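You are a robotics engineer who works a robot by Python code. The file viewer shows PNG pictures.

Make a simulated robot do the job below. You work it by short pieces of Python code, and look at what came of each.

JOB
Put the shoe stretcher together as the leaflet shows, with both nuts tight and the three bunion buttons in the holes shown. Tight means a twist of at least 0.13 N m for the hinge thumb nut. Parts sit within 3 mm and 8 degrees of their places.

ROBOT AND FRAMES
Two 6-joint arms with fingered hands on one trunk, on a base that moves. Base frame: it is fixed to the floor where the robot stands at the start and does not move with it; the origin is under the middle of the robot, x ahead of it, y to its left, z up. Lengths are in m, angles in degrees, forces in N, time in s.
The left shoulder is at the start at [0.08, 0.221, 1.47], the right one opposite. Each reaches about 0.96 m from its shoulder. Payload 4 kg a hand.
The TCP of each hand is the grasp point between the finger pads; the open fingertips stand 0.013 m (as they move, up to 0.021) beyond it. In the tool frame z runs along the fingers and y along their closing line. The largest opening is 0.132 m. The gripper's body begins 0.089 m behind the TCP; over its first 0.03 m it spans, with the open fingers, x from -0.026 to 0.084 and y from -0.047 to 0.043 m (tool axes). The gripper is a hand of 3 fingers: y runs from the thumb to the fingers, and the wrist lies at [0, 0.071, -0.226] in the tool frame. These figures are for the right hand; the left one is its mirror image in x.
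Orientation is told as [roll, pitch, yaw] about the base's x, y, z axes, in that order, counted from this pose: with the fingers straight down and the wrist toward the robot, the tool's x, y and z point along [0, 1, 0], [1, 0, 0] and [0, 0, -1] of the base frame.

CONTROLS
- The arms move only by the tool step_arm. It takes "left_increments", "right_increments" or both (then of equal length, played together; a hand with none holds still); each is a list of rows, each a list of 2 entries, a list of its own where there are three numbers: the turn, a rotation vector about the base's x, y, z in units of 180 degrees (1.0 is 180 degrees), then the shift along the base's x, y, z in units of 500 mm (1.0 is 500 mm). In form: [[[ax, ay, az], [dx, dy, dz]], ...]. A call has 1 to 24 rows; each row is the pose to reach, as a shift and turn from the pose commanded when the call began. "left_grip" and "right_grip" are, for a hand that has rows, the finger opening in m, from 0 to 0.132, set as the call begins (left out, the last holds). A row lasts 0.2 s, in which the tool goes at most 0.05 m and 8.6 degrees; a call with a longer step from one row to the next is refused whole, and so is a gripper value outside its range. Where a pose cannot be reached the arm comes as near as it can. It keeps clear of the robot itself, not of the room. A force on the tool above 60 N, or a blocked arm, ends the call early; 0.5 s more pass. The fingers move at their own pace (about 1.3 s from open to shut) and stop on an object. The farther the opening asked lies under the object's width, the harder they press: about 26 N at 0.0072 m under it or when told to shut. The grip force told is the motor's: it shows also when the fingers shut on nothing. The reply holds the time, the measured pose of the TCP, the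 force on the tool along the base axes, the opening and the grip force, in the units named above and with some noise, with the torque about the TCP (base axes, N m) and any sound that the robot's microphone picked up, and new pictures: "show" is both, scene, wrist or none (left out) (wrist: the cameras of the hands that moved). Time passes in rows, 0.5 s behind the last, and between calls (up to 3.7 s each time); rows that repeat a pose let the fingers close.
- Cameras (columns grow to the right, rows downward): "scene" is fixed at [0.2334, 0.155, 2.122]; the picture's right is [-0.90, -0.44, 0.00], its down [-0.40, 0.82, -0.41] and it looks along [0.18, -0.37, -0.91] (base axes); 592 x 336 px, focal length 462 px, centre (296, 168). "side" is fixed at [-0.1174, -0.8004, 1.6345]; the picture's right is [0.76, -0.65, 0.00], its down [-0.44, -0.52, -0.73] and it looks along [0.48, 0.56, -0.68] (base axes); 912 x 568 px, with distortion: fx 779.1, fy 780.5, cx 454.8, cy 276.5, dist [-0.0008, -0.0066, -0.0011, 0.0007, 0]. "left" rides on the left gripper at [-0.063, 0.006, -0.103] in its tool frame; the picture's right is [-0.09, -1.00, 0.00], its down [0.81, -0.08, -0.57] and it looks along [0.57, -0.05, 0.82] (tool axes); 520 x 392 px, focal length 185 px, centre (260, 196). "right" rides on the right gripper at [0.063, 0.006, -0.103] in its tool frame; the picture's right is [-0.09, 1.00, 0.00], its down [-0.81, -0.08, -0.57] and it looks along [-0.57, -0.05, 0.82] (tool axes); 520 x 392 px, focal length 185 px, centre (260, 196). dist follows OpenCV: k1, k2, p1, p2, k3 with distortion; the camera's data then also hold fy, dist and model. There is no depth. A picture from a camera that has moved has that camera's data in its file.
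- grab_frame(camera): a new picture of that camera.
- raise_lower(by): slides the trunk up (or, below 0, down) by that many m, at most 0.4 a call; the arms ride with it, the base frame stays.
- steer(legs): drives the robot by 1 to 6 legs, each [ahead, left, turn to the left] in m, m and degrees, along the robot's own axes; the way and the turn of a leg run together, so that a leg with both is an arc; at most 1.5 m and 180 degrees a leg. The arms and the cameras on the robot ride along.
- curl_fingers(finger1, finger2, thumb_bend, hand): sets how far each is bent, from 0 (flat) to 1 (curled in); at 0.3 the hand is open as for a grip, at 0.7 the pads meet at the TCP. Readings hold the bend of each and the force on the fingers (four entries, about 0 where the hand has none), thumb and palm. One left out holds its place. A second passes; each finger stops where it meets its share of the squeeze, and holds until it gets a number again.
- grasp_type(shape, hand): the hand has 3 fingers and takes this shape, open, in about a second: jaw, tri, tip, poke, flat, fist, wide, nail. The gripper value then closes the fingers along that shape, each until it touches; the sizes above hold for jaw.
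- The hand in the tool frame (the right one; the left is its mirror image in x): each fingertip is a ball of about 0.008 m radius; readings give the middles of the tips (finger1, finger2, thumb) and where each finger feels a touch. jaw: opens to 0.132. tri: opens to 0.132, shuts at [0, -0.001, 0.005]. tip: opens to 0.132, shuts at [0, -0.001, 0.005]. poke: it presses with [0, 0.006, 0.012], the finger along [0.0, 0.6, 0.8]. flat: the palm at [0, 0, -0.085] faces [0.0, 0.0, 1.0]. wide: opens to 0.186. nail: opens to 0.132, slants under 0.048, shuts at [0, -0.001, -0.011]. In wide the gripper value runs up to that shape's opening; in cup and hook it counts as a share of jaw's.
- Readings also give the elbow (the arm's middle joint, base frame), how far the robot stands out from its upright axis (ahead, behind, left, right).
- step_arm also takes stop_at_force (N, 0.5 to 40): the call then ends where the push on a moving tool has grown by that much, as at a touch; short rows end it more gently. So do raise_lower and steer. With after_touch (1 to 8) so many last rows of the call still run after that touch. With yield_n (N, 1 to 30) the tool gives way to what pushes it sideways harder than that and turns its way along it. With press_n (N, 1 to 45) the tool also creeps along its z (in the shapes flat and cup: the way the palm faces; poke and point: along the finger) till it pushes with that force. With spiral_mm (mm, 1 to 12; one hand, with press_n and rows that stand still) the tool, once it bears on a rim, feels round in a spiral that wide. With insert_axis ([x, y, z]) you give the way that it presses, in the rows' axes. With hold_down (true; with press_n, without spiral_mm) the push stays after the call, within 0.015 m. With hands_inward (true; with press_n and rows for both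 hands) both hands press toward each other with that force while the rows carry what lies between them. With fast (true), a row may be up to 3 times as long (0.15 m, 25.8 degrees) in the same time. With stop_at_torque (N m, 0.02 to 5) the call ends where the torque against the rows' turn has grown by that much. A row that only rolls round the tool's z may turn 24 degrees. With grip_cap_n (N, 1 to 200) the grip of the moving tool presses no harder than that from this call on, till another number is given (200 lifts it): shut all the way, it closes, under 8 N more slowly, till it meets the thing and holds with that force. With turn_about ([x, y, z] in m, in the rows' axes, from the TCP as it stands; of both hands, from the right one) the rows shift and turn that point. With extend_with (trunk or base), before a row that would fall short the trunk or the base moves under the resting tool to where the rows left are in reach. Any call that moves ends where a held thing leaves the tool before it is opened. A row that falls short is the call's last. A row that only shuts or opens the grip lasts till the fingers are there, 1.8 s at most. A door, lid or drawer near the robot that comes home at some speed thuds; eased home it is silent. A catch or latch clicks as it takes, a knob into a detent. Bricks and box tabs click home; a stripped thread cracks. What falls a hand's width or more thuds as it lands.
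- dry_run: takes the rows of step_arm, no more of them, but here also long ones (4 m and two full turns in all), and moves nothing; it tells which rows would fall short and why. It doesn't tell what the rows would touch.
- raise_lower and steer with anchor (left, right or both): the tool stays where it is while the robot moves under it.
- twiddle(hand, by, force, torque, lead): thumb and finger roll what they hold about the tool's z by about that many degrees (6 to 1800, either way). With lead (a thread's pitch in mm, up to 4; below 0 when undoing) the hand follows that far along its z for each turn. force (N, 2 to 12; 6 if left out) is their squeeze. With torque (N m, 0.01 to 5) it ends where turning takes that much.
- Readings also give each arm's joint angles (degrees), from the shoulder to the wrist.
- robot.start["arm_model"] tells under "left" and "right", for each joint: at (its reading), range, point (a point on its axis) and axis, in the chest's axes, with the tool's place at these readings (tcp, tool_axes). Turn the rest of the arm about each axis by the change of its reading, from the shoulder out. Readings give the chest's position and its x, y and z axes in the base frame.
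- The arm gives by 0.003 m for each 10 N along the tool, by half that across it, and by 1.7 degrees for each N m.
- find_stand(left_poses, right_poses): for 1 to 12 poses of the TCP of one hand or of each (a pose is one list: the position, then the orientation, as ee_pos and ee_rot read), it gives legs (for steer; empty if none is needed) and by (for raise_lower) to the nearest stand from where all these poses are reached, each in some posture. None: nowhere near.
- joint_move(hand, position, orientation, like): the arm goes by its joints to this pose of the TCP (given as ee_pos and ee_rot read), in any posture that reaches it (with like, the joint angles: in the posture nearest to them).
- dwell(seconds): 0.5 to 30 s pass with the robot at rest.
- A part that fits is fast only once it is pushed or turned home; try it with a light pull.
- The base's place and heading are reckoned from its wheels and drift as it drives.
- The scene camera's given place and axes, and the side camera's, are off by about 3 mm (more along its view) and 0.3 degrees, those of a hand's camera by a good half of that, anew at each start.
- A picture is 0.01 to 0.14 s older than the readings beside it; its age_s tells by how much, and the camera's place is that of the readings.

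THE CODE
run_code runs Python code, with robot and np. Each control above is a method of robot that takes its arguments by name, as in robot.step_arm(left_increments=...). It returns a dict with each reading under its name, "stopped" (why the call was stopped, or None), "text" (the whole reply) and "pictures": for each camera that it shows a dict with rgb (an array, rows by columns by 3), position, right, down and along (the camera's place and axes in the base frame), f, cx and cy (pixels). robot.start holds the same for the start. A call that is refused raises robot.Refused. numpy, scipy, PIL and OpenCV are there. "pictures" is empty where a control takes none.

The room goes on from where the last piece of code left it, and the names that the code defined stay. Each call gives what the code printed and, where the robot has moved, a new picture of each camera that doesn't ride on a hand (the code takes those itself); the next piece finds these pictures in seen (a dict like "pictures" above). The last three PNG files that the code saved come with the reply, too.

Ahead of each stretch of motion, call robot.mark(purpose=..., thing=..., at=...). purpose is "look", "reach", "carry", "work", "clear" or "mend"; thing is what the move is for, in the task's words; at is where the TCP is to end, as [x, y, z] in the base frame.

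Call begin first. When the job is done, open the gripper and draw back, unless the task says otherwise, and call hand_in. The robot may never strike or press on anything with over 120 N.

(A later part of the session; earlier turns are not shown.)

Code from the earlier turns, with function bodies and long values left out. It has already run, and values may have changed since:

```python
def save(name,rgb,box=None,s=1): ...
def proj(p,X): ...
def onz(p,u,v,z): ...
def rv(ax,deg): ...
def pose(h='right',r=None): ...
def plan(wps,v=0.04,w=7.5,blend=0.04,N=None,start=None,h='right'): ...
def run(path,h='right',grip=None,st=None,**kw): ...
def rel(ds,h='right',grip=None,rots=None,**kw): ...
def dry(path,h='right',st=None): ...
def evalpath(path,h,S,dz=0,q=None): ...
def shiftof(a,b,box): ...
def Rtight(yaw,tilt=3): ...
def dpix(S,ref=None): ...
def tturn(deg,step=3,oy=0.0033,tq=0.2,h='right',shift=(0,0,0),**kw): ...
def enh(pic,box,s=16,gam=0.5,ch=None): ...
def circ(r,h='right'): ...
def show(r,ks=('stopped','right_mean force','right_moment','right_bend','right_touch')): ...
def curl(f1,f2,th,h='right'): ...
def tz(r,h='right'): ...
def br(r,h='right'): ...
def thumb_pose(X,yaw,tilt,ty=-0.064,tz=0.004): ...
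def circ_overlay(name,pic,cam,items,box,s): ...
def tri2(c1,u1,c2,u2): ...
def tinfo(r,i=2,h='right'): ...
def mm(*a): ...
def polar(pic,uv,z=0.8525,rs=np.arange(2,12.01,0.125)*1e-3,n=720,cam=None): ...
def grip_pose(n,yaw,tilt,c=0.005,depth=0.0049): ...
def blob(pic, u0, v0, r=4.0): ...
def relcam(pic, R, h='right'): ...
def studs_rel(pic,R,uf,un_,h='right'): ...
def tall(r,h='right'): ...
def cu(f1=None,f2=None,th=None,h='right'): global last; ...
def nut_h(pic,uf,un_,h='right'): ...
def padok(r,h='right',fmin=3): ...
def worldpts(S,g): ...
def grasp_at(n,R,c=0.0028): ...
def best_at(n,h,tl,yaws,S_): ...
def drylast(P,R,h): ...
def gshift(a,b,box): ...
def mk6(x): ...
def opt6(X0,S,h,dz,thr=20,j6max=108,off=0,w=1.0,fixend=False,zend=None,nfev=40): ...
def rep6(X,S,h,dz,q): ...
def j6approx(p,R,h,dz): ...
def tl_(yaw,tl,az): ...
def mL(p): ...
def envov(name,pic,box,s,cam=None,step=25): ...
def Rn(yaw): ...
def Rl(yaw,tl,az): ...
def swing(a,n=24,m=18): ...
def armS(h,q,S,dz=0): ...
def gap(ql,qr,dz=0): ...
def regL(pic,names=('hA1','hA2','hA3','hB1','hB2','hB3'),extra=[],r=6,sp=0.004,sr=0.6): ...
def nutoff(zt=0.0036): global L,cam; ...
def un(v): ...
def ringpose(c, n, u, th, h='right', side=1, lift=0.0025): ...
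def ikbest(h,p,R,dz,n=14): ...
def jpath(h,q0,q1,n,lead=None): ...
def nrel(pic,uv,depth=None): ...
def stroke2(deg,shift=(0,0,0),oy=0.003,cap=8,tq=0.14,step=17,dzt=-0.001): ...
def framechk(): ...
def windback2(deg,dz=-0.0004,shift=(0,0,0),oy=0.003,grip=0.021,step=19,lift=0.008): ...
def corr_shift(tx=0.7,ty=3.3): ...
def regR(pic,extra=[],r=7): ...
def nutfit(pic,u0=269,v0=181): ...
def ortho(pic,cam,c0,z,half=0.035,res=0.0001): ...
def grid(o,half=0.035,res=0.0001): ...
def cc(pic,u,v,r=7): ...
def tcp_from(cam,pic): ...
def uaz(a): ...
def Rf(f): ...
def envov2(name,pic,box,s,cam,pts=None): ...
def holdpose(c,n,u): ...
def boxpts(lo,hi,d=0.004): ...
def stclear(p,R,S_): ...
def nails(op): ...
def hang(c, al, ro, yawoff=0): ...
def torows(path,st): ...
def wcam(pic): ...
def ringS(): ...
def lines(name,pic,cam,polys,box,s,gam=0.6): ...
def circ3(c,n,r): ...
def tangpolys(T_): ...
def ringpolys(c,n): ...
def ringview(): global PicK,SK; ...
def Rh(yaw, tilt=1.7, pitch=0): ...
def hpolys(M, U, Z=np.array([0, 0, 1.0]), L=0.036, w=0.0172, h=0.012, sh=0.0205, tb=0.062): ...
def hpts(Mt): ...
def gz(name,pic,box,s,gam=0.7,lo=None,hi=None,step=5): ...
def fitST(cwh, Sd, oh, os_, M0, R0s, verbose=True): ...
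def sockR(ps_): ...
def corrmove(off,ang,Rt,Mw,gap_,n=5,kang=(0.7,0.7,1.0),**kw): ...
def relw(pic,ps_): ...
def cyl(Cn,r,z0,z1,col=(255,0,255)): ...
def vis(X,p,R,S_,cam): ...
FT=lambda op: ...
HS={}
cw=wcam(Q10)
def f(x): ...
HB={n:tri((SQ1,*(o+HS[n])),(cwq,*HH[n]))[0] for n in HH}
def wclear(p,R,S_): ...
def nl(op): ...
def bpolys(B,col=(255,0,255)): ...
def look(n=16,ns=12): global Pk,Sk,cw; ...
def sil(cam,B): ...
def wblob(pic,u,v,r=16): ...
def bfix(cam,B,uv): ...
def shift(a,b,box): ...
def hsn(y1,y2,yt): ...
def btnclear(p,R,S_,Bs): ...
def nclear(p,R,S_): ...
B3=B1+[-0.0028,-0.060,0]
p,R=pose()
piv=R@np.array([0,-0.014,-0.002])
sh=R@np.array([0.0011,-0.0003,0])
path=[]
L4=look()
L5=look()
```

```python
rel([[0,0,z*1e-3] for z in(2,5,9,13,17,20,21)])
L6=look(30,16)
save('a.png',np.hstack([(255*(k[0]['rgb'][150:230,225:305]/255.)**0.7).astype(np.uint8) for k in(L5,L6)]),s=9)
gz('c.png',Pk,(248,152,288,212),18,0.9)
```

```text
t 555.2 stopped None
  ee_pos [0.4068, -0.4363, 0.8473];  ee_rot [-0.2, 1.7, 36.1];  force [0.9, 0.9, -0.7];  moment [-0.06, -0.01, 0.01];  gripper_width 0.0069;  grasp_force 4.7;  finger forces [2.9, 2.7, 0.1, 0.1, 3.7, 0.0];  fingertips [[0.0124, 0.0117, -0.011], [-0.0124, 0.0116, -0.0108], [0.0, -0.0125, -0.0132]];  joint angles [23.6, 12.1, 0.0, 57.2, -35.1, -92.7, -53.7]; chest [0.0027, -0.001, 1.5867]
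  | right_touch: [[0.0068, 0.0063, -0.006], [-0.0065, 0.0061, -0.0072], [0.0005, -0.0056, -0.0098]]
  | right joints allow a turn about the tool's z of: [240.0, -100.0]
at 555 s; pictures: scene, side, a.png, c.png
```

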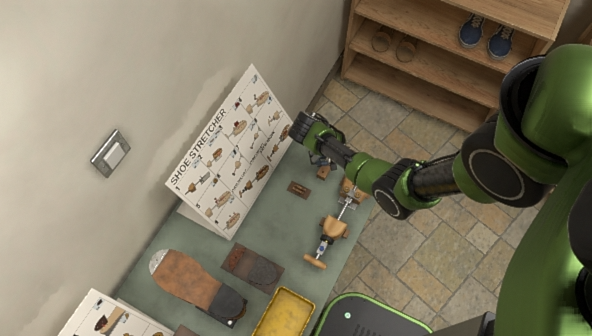

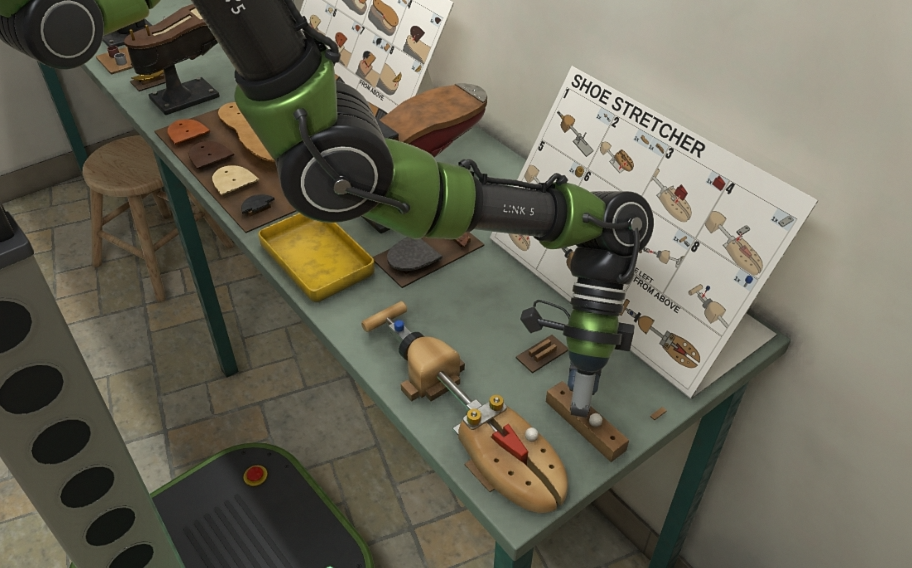

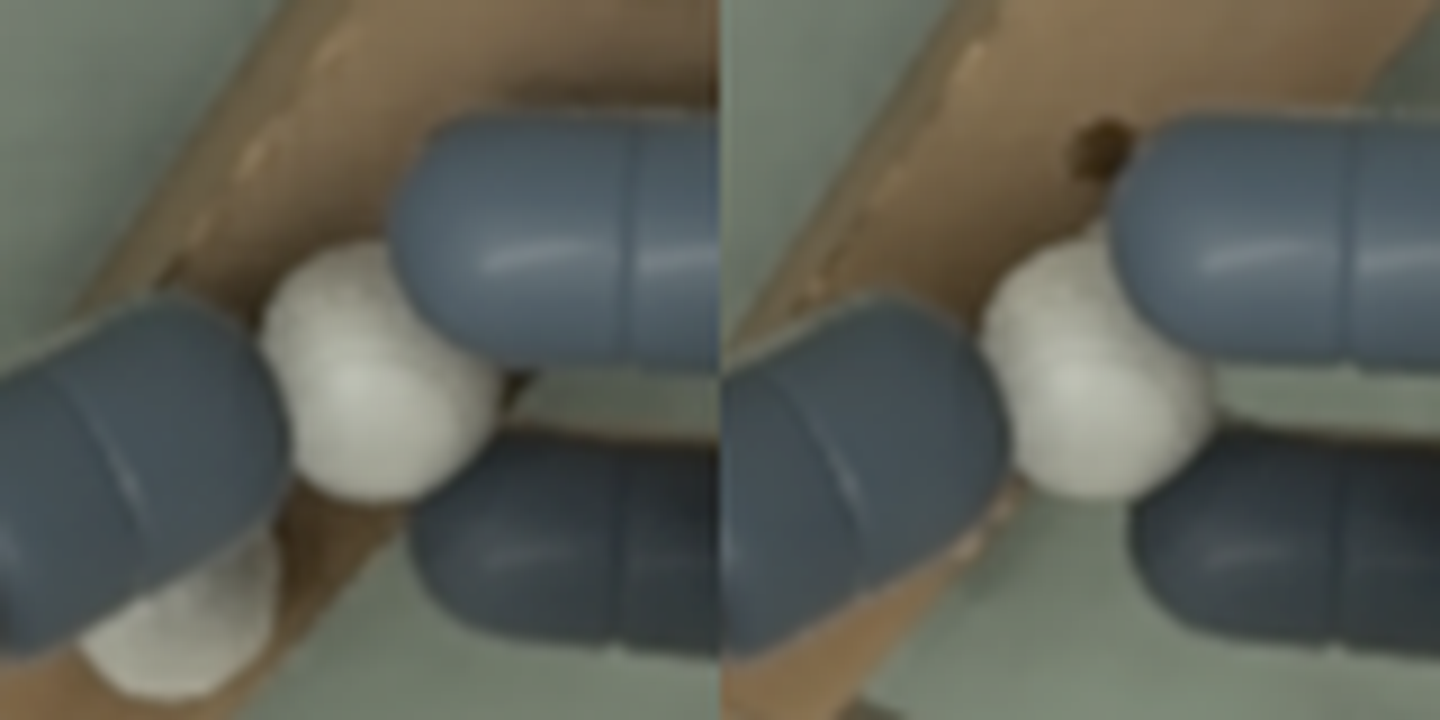

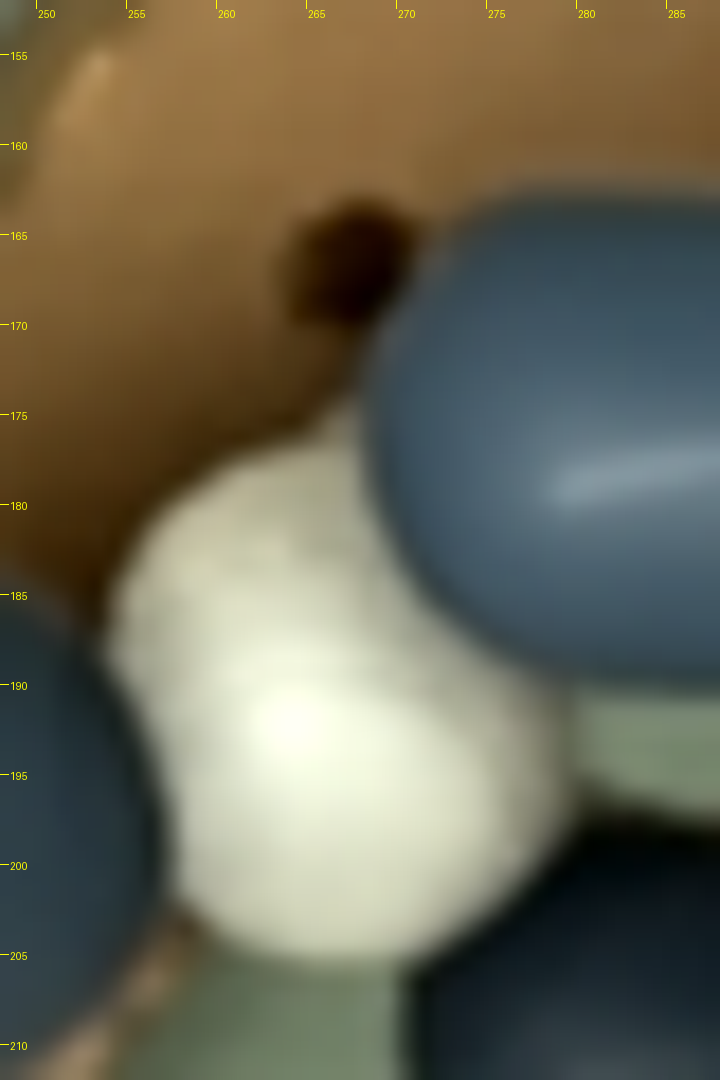

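```python
p,R=pose();tc=relcam(Pk,np.eye(3))
TIP2=onz(tc,268.3,176.3,0.0085);print(TIP2*1e3,'tip vs holder hole',((p+R@TIP2)-onz(cw,267.8,166.6,0.8258))*1e3)
Sn=hsn(0.0117,0.0116,-0.0125);Sno=hsn(0.015,0.0157,-0.0165)
for yw in(105,110,113,116,120):
    R_=Rtight(yw,-4);p_=HB['hA2']-R_@TIP2-[0,0,0.014];m,q=ikbest('right',p_+[0,0,0.024],R_,0,n=3);m2,q2=ikbest('right',p_,R_,0,n=3)
    print(yw,'m %.0f %.0f'%(m,m2),q2.round(0),'wedge %.1f %.1f nuts %.1f'%(wclear(p_,R_,Sn),wclear(p_,R_,Sno),nclear(p_,R_,Sno)))
Rq=Rtight(112,-4);pq=HB['hA2']+[0,0,0.011]-Rq@TIP2;print(pq)
path=plan([(np.array([0.398,-0.438,0.861]),Rtight(42,-2)),(np.array([0.29,-0.453,0.862]),Rtight(104,-4)),(pq+[0.002,0,0.005],Rq),(pq,Rq)],v=0.016,w=6.5,blend=0.012)
SP=np.vstack([Sn,[[0.001,0.003,0.009,0.003]]])
qs=evalpath(path,'right',SP);print([(round(wclear(p,R,SP)),round(nclear(p,R,SP)),round(btnclear(p,R,SP,[HB['hB1'],B3]))) for p,R in path]);print(dry(path))
```

```text
[0.271  3.8916 8.5   ] tip vs holder hole [ 0.685  -0.5596 12.8874]
105 m 47 49 [  41.  -17.    0.   84.  -42.  -36. -118.] wedge 2.5 3.0 nuts 14.4
110 m 41 46 [  43.  -17.    0.   84.  -38.  -32. -126.] wedge 3.5 4.3 nuts 16.3
113 m 36 40 [  44.  -18.    0.   84.  -34.  -30. -132.] wedge 4.1 5.2 nuts 16.9
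116 m 29 33 [  45.  -18.    0.   85.  -30.  -28. -139.] wedge 4.7 6.0 nuts 17.5
120 m 20 23 [  46.  -18.    0.   85.  -23.  -25. -149.] wedge 5.6 7.2 nuts 18.8
[ 0.2728 -0.4539  0.8529]
n 14 margin [22, 24, 28, 31, 36, 40, 45, 51, 54, 52, 50, 47, 38, 37]
 clear [118, 132, 144, 156, 169, 182, 196, 209, 223, 235, 247, 258, 263, 264] arm 161
[(73, 76, 26), (72, 69, 31), (66, 61, 35), (55, 53, 34), (45, 44, 25), (36, 35, 18), (28, 28, 12), (22, 27, 10), (13, 30, 14), (7, 29, 21), (8, 33, 26), (12, 30, 32), (17, 30, 37), (14, 29, 38)]
every row is in reach
at 555 s; pictures: scene, side
```

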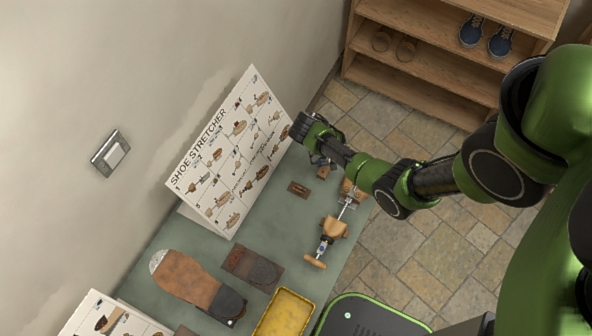

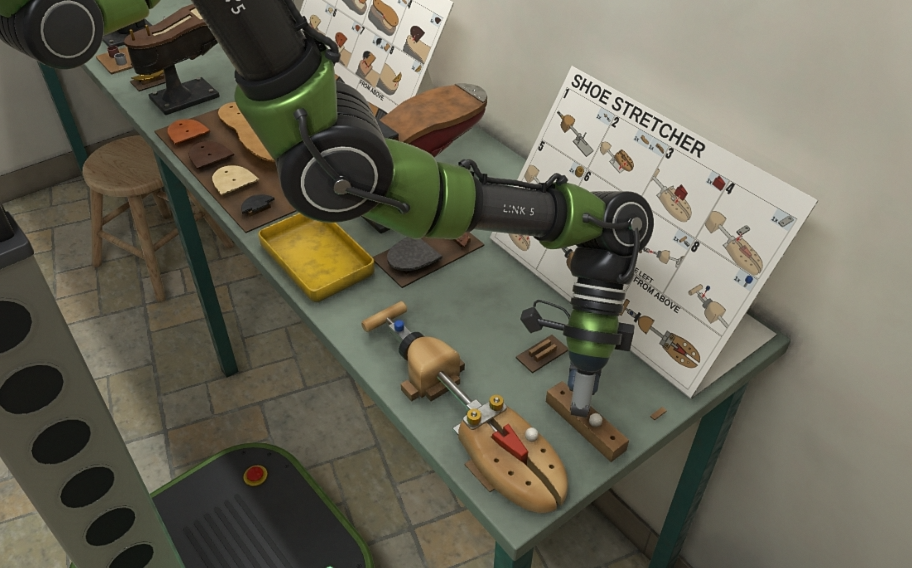

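```python
robot.mark(purpose='carry',thing='bunion button',at=(pq-[0,0,0.025]).round(4).tolist())
run(path)
L7=look(30,30)
gz('a.png',Pk,(215,130,315,215),11,0.7)
gz('b.png',Sk,(485,440,540,495),18,0.9)
gz('c.png',Pk,(252,152,282,182),30,1.0)
```

```text
t 558.7 stopped None
  ee_pos [0.2724, -0.4526, 0.8547];  ee_rot [0.3, 3.9, 111.9];  force [-0.2, 0.2, -0.3];  moment [0.03, -0.02, -0.02];  gripper_width 0.0064;  grasp_force 4.9;  finger forces [3.7, 3.2, 0.0, 0.0, 4.4, 0.0];  fingertips [[0.0112, 0.0105, -0.0104], [-0.0124, 0.0116, -0.0108], [0.0003, -0.0131, -0.0122]];  joint angles [43.3, -19.6, 0.0, 90.8, -31.5, -34.1, -134.8]; chest [0.002, -0.001, 1.5855]
  | right_touch: [[0.0074, 0.0066, -0.0051], [-0.0062, 0.0066, -0.0067], [0.0004, -0.0066, -0.0091]]
  | right joints allow a turn about the tool's z of: [330.0, -10.0]
at 559 s; pictures: scene, side, a.png, b.png, c.png
```

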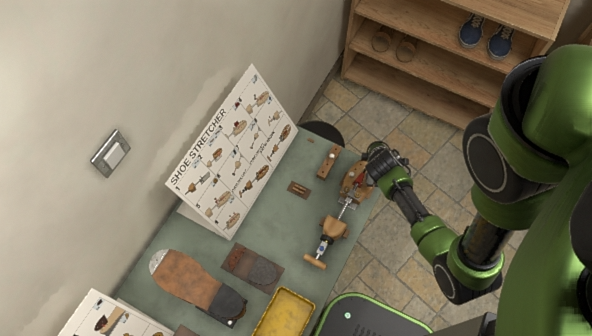

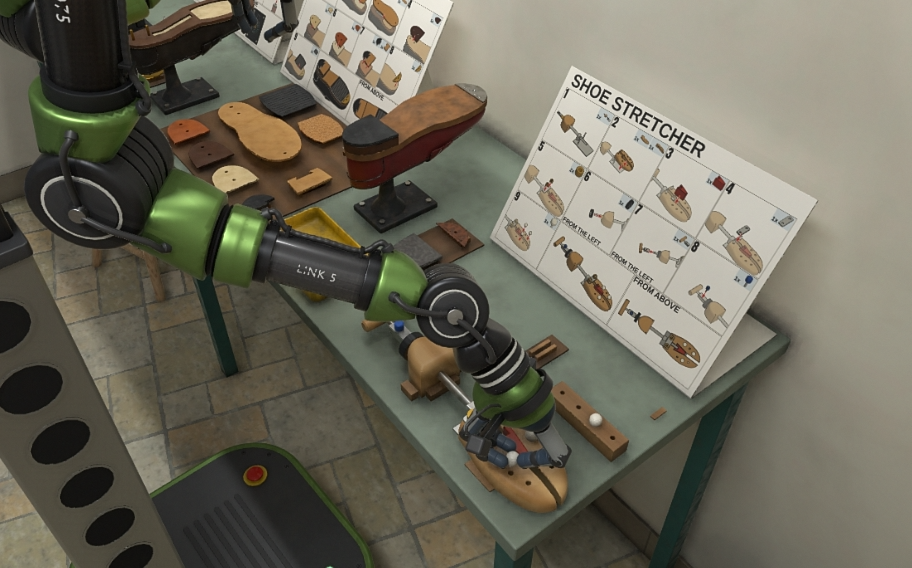

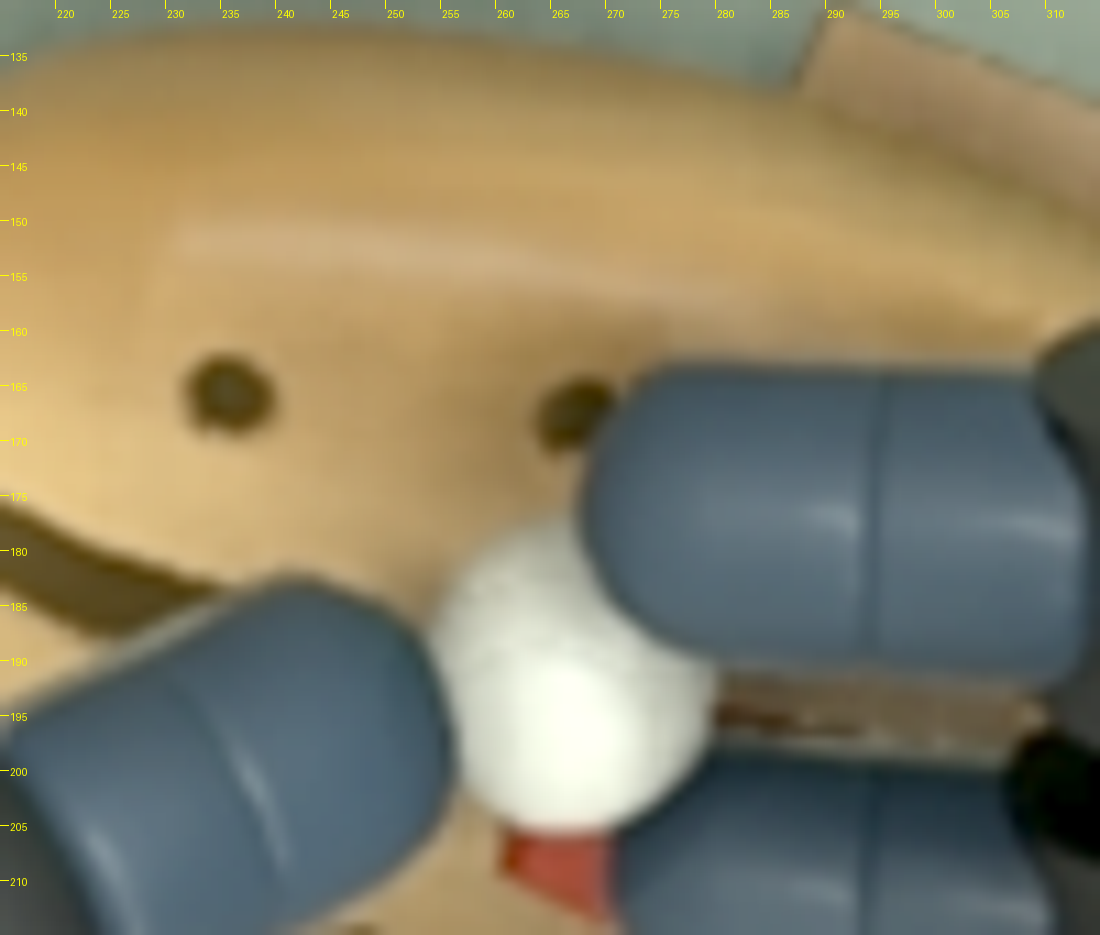

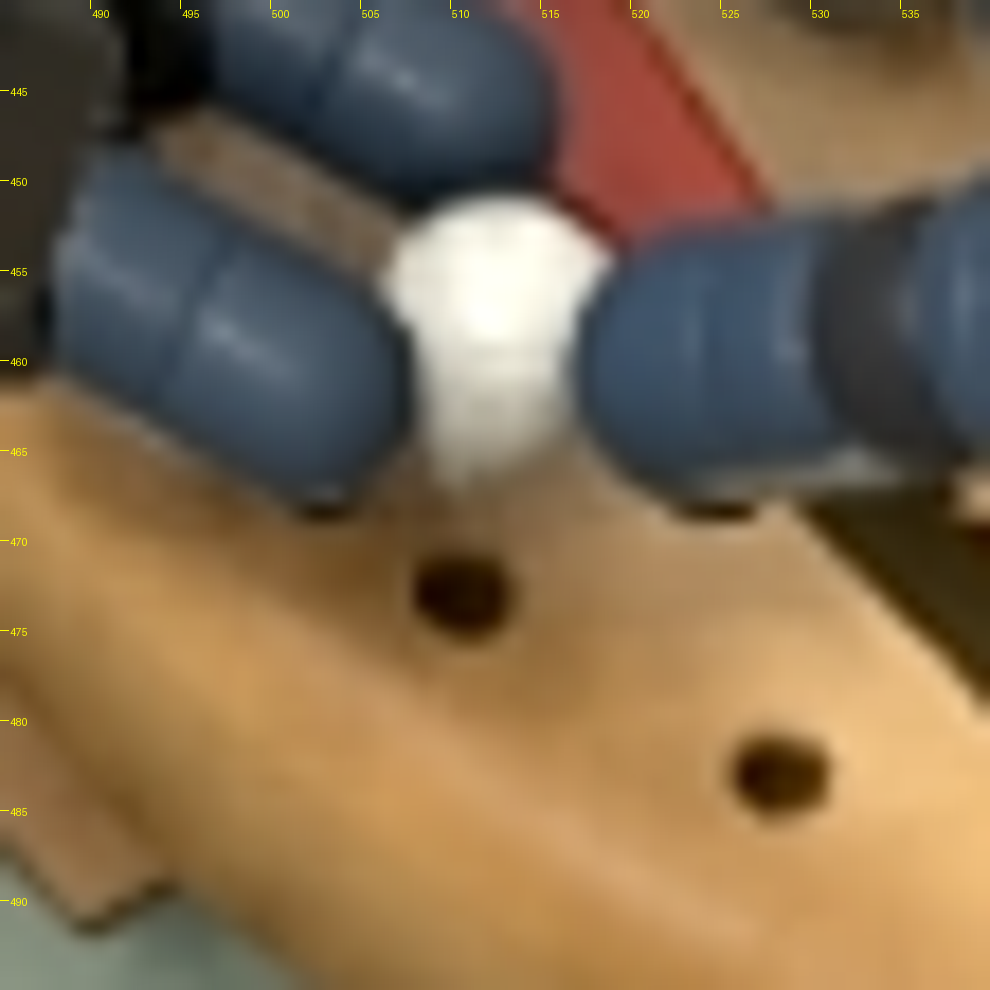

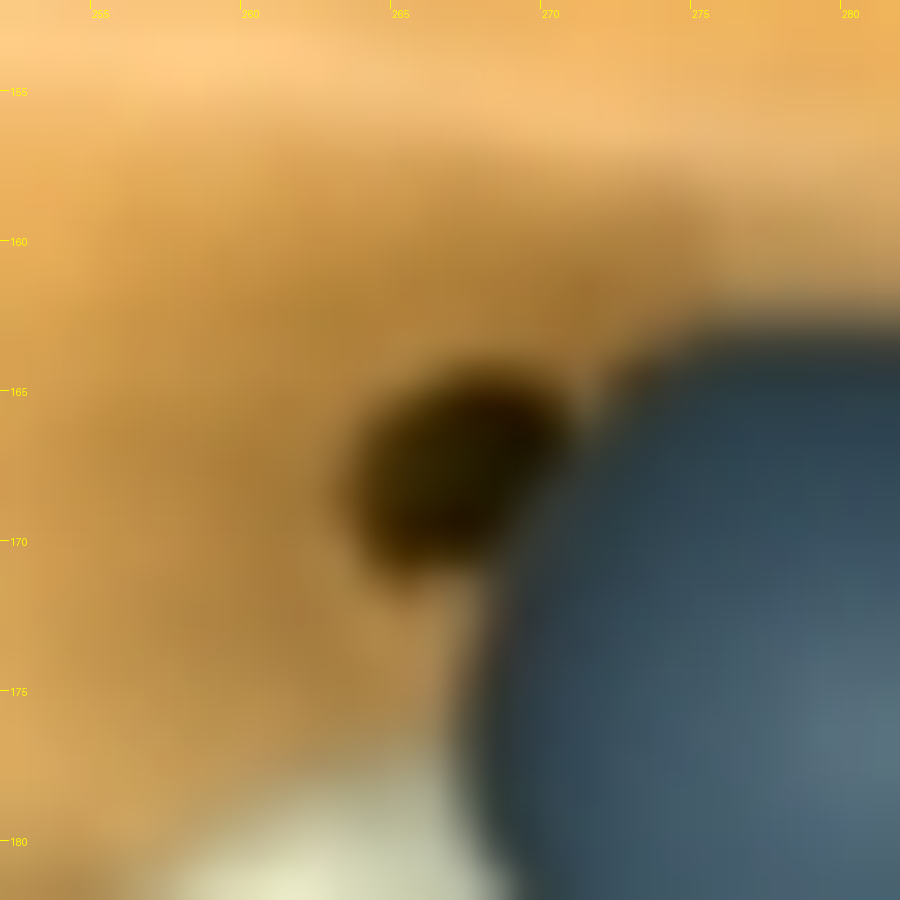

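```python
p,R=pose()
for z in(0.8315,0.8331,0.8347):
    a=onz(cw,267.6,167.7,z);b=onz(cw,235.9,165.9,z);tip=p+R@TIP2
    print(z,'spacing',np.linalg.norm(a-b).round(4),'ref',np.linalg.norm(HB['hA2']-HB['hA3']).round(4),'hole-tip',((a-tip)*1e3).round(1),'tool',(R.T@np.r_[(a-tip)[:2],0]*1e3).round(1))
H=onz(Sk,*HS['hA2'],0.8331)
for h in(0.010,0.012,0.014,0.016): print(h,proj(Sk,H+[0,0,h]).round(2))
for h in(0.024,0.026,0.028): print('head',h,sil(Sk,H+[0,0,h])[0].round(2))
print('px per mm along tool x,y',(proj(Sk,H+R[:,0]*1e-3)-proj(Sk,H)).round(2),(proj(Sk,H+R[:,1]*1e-3)-proj(Sk,H)).round(2))
gz('b.png',Sk,(500,448,524,478),32,1.0)
gz('c.png',Pk,(248,162,288,212),18,1.6)
```

```text
0.8315 spacing 0.0238 ref 0.0239 hole-tip [  1.   -0.7 -14.5] tool [-0.7 -1.   0.1]
0.8331 spacing 0.0235 ref 0.0239 hole-tip [  0.3  -0.9 -12.9] tool [ 0.1 -0.9  0.1]
0.8347 spacing 0.0232 ref 0.0239 hole-tip [ -0.5  -1.1 -11.3] tool [ 0.9 -0.8  0.1]
0.01 [511.25 468.49]
0.012 [511.34 467.53]
0.014 [511.42 466.56]
0.016 [511.51 465.6 ]
head 0.024 [511.99 459.94]
head 0.026 [512.08 458.96]
head 0.028 [512.16 457.97]
px per mm along tool x,y [-0.35  0.64] [-0.77 -0.3 ]
at 559 s; pictures: b.png, c.png
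```

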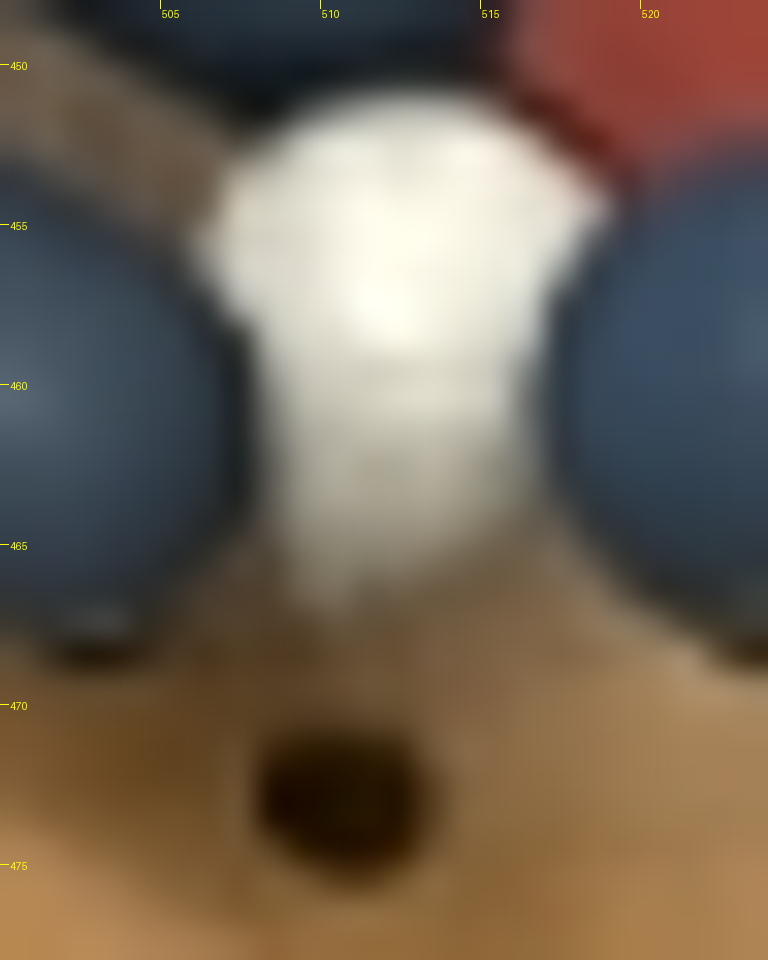

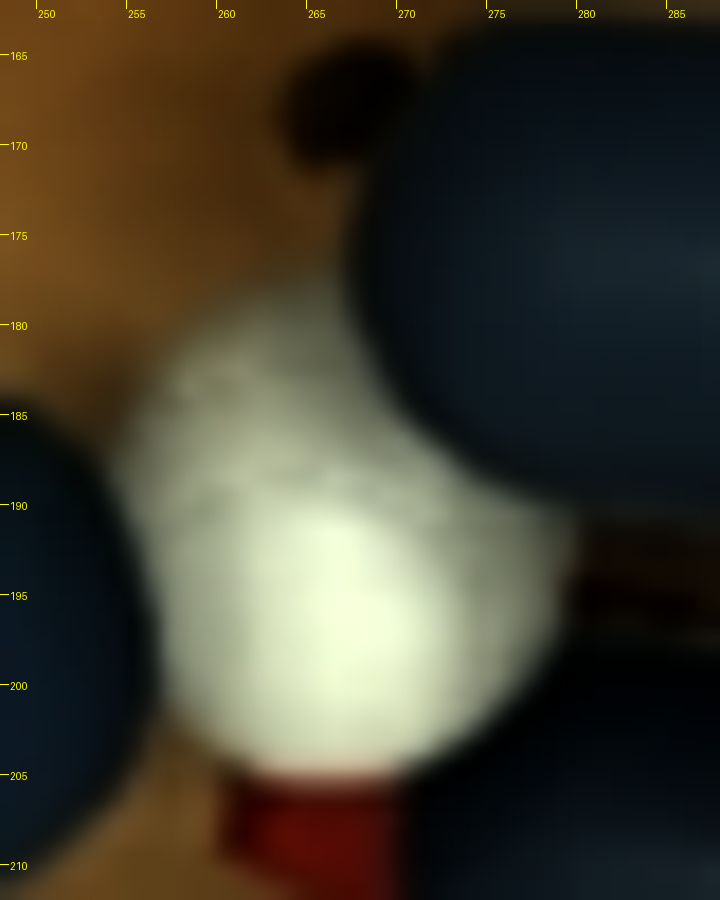

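```python
d=R@np.array([-0.0002,-0.0008,0]);d[2]=0
rel([d*0.6+[0,0,-0.003],d+[0,0,-0.007],d+[0,0,-0.0095]])
L8=look(30,30)
gz('c.png',Pk,(225,157,280,192),20,1.0)
gz('b.png',Sk,(498,452,524,480),32,1.0)
p,R=pose();tip=p+R@TIP2
for t in(0.002,0.0035,0.005): print(t,'hole px if centred',proj(cw,tip-[0,0,t]).round(1),'hA3',proj(cw,tip-[0,0,t]+HB['hA3']-HB['hA2']).round(1),'side head',sil(Sk,H+[0,0,t+0.014])[0].round(2))
```

```text
t 559.7 stopped None
  ee_pos [0.2729, -0.4539, 0.8442];  ee_rot [0.3, 3.9, 111.9];  force [-0.7, -1.0, 0.4];  moment [-0.02, 0.01, 0.01];  gripper_width 0.0064;  grasp_force 5.2;  finger forces [3.7, 3.3, 0.0, 0.0, 4.5, 0.1];  fingertips [[0.0112, 0.0105, -0.0104], [-0.0124, 0.0116, -0.0108], [0.0003, -0.0131, -0.0122]];  joint angles [43.6, -18.8, 0.0, 88.3, -32.6, -32.7, -133.7]; chest [0.0019, -0.001, 1.5855]
  | right_touch: [[0.0062, 0.0061, -0.0051], [-0.0064, 0.0058, -0.0055], [-0.0003, -0.0059, -0.0086]]
  | right joints allow a turn about the tool's z of: [330.0, -10.0]
0.002 hole px if centred [268.4 174.9] hA3 [233.9 172.8] side head [511.65 463.86]
0.0035 hole px if centred [268.5 173.8] hA3 [234.3 171.7] side head [511.71 463.13]
0.005 hole px if centred [268.5 172.8] hA3 [234.7 170.7] side head [511.78 462.39]
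at 560 s; pictures: scene, side, c.png, b.png
```

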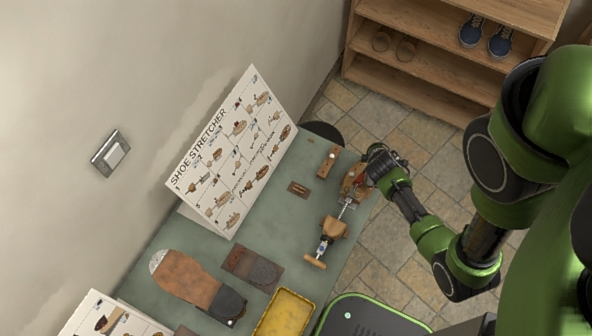

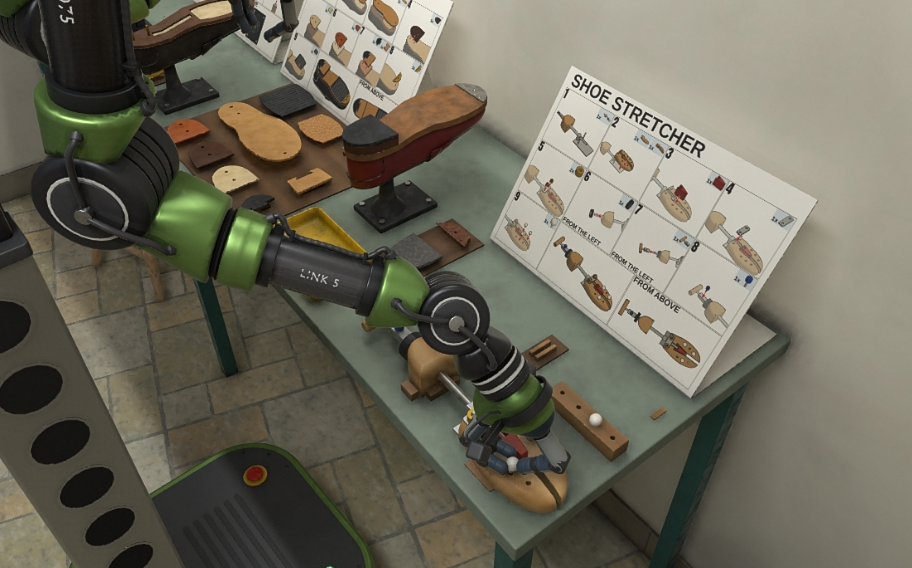

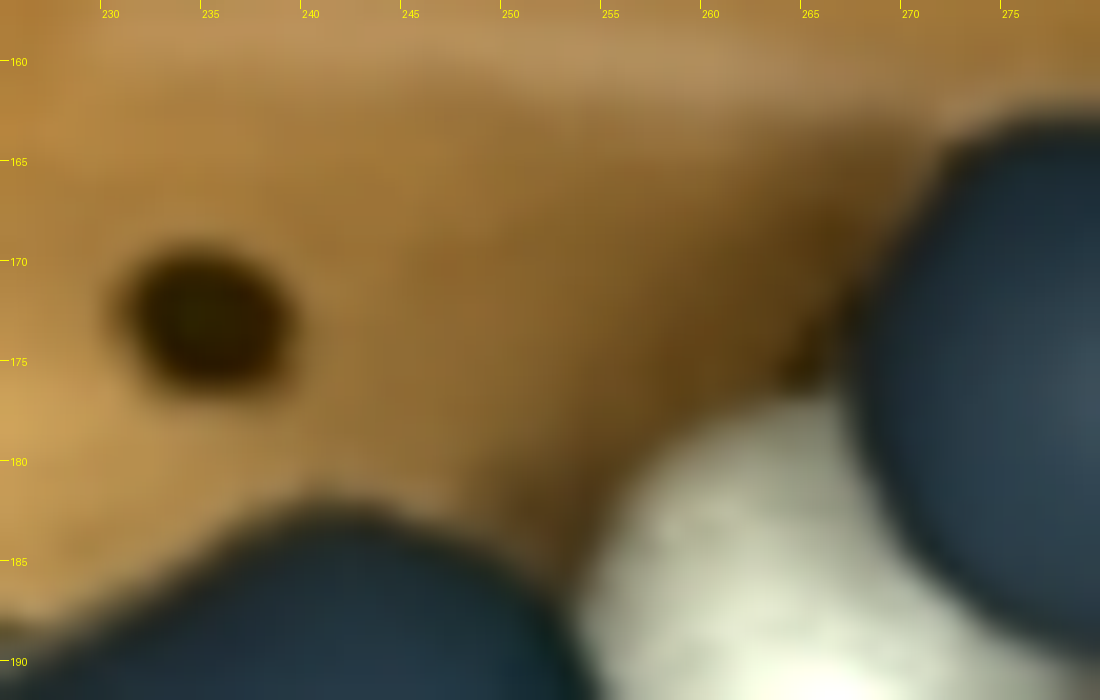

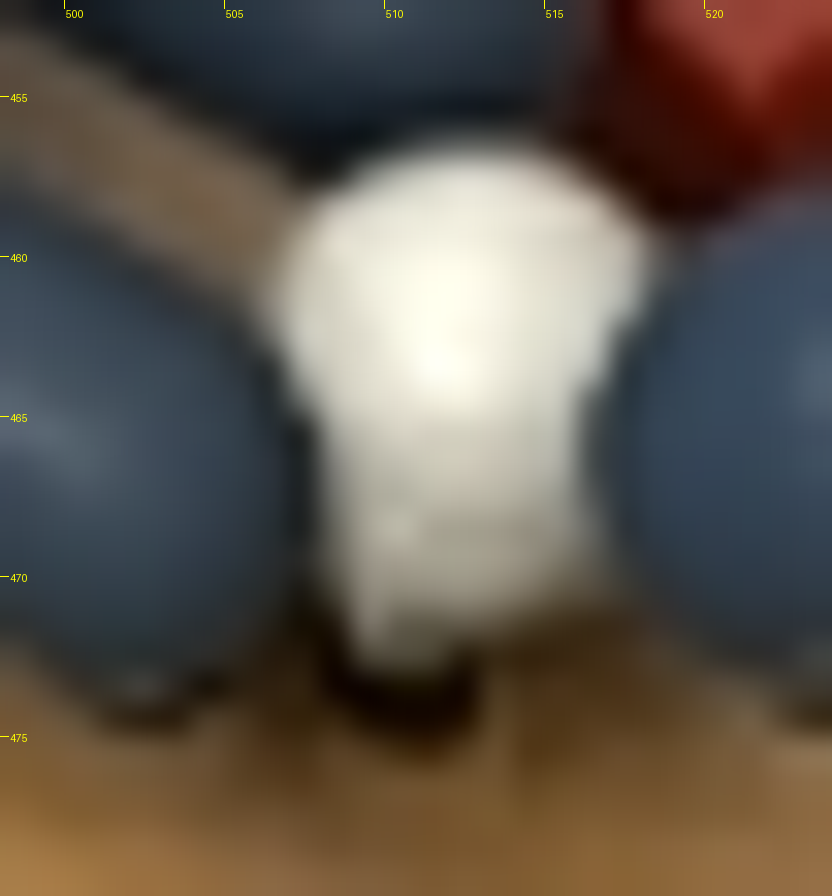

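```python
p0,R=pose();d=R@np.array([-0.0003,0,0]);d[2]=0
zs=[0.8,1.8,3,4.5,6,8,10,12,14,15.5,17,18.5,20,21]
rel([d*min(1,(i+1)/1.5)+[0,0,-z*1e-3] for i,z in enumerate(zs)],stop_at_force=2.5)
print('down',(p0-pose()[0])*1e3)
L9=look()
gz('a.png',Pk,(225,150,305,230),12,0.7)
gz('b.png',Sk,(485,445,540,500),18,0.8)
print('seated head px',sil(Sk,H)[0])
```

```text
t 562.7 stopped stopped in row 13 (right hand): the force on the tool changed by as much as was asked; the commanded pose now lies on the row's line, as far along as the tool got
  ee_pos [0.2735, -0.4529, 0.8279];  ee_rot [0.3, 3.8, 111.9];  force [0.0, -0.3, 1.6];  moment [-0.04, -0.04, 0.01];  gripper_width 0.0026;  grasp_force 4.8;  finger forces [3.1, 3.0, 0.1, 0.0, 5.8, 0.0];  fingertips [[0.0121, 0.0093, -0.0112], [-0.0115, 0.0095, -0.0105], [0.0004, -0.0101, -0.0117]];  joint angles [43.4, -17.6, 0.0, 84.5, -35.2, -30.5, -130.5]; chest [0.002, -0.001, 1.5855]
  | right_touch: [[0.0079, 0.0048, -0.0093], [-0.0078, 0.0041, -0.0067], [-0.0005, -0.0062, -0.0071]]
  | right joints allow a turn about the tool's z of: [330.0, -10.0]
  | stopped in row 13 (right hand): the force on the tool changed by as much as was asked; the commanded pose now lies on the row's line, as far along as the tool got
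down [-0.6 -1.  16.3]
seated head px [510.9796 471.5428]
at 563 s; pictures: scene, side, a.png, b.png
```

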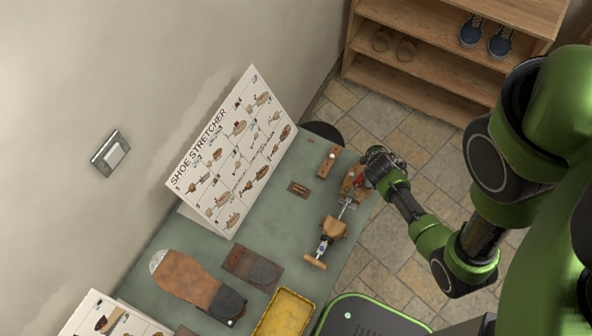

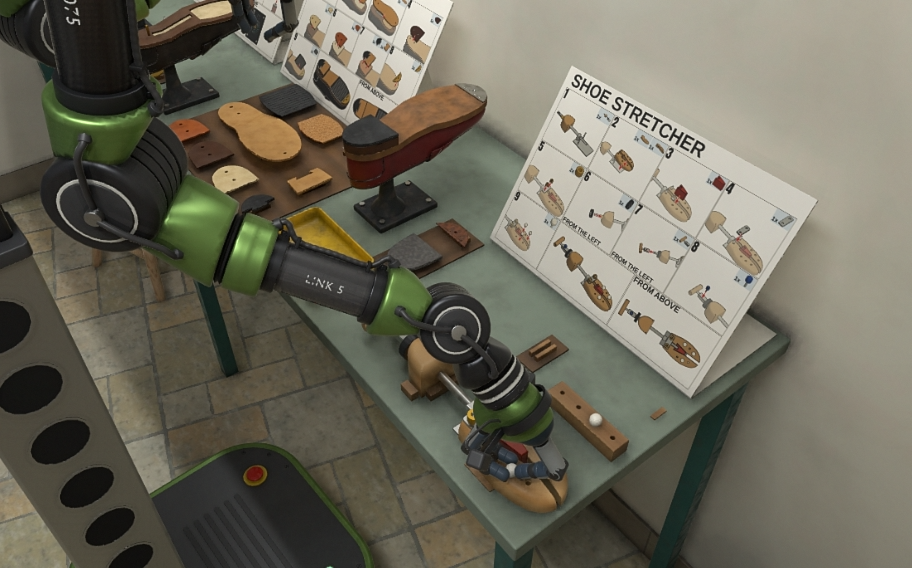

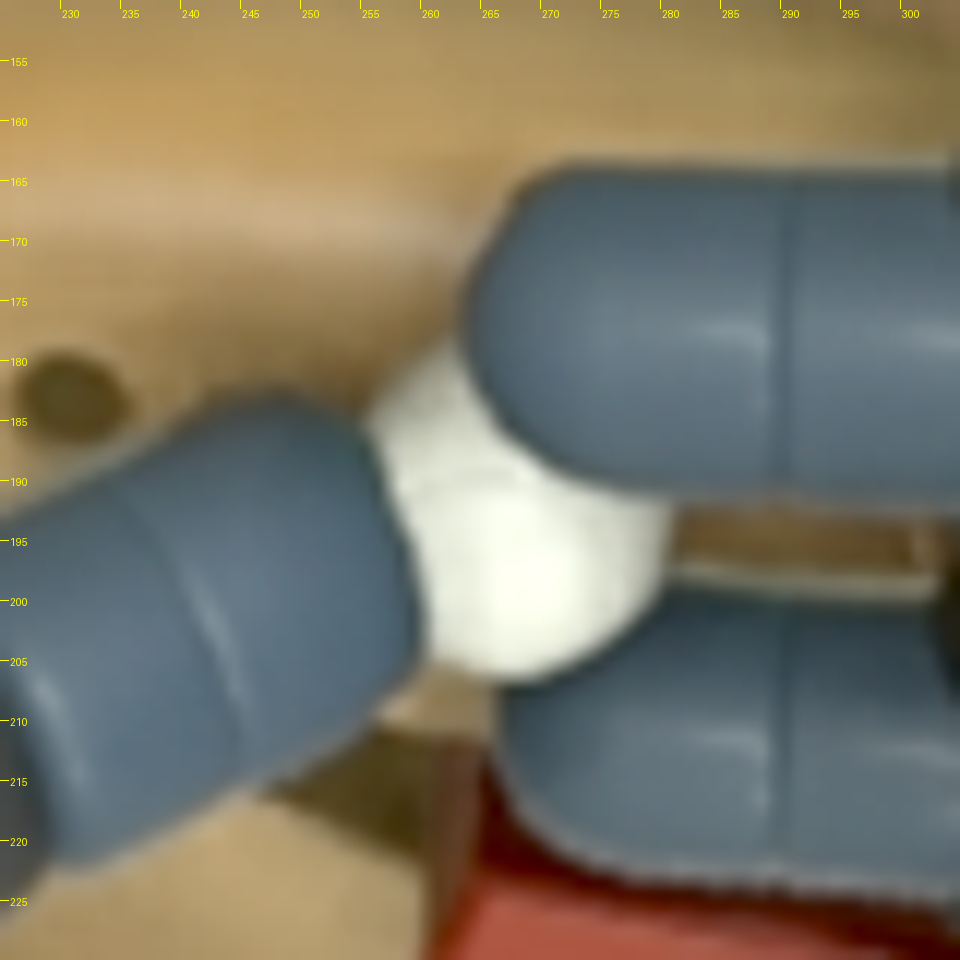

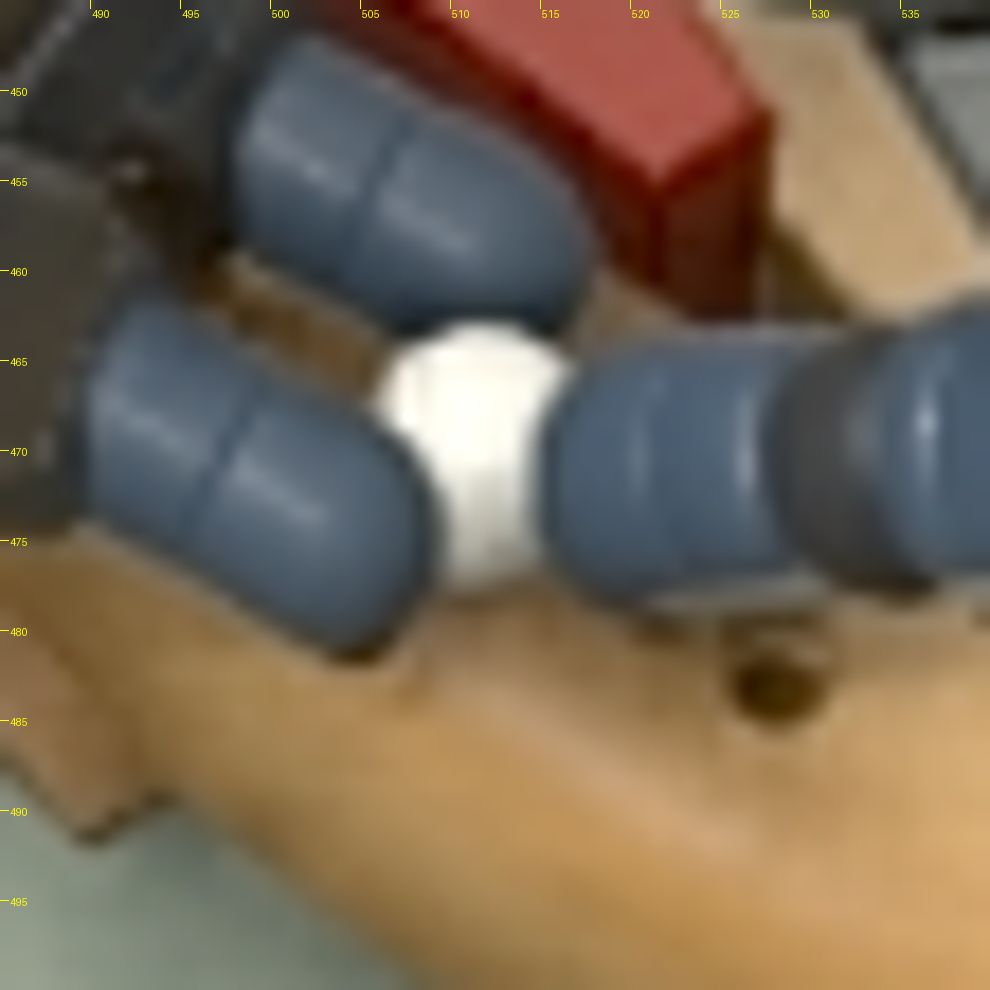

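```python
p,R=pose()
robot.mark(purpose='clear',thing='bunion button',at=(p+[0.002,0,0.03]).round(4).tolist())
rel([[0,0,0.0003],[0,0,0.0006],[0,0,0.002],[0,0,0.009],[0.001,0,0.02],[0.002,0,0.03]],grip=0.0135)
L10=look(16,20)
gz('a.png',Pk,(215,130,315,215),11,0.7)
gz('b.png',Sk,(485,440,540,495),18,0.8)
```

```text
t 565.1 stopped None
  ee_pos [0.2757, -0.4527, 0.8582];  ee_rot [0.3, 3.9, 111.9];  force [-0.2, -0.5, -0.2];  moment [-0.02, 0.01, 0.0];  gripper_width 0.0125;  grasp_force 0.0;  finger forces [0.1, 0.0, 0.0, 0.0, 0.0, 0.0];  fingertips [[0.0124, 0.0152, -0.0114], [-0.0114, 0.0153, -0.011], [0.0, -0.0144, -0.012]];  joint angles [43.0, -19.6, 0.0, 91.6, -31.2, -35.0, -135.1]; chest [0.0019, -0.0009, 1.5855]
  | right joints allow a turn about the tool's z of: [330.0, -10.0]
at 565 s; pictures: scene, side, a.png, b.png
```

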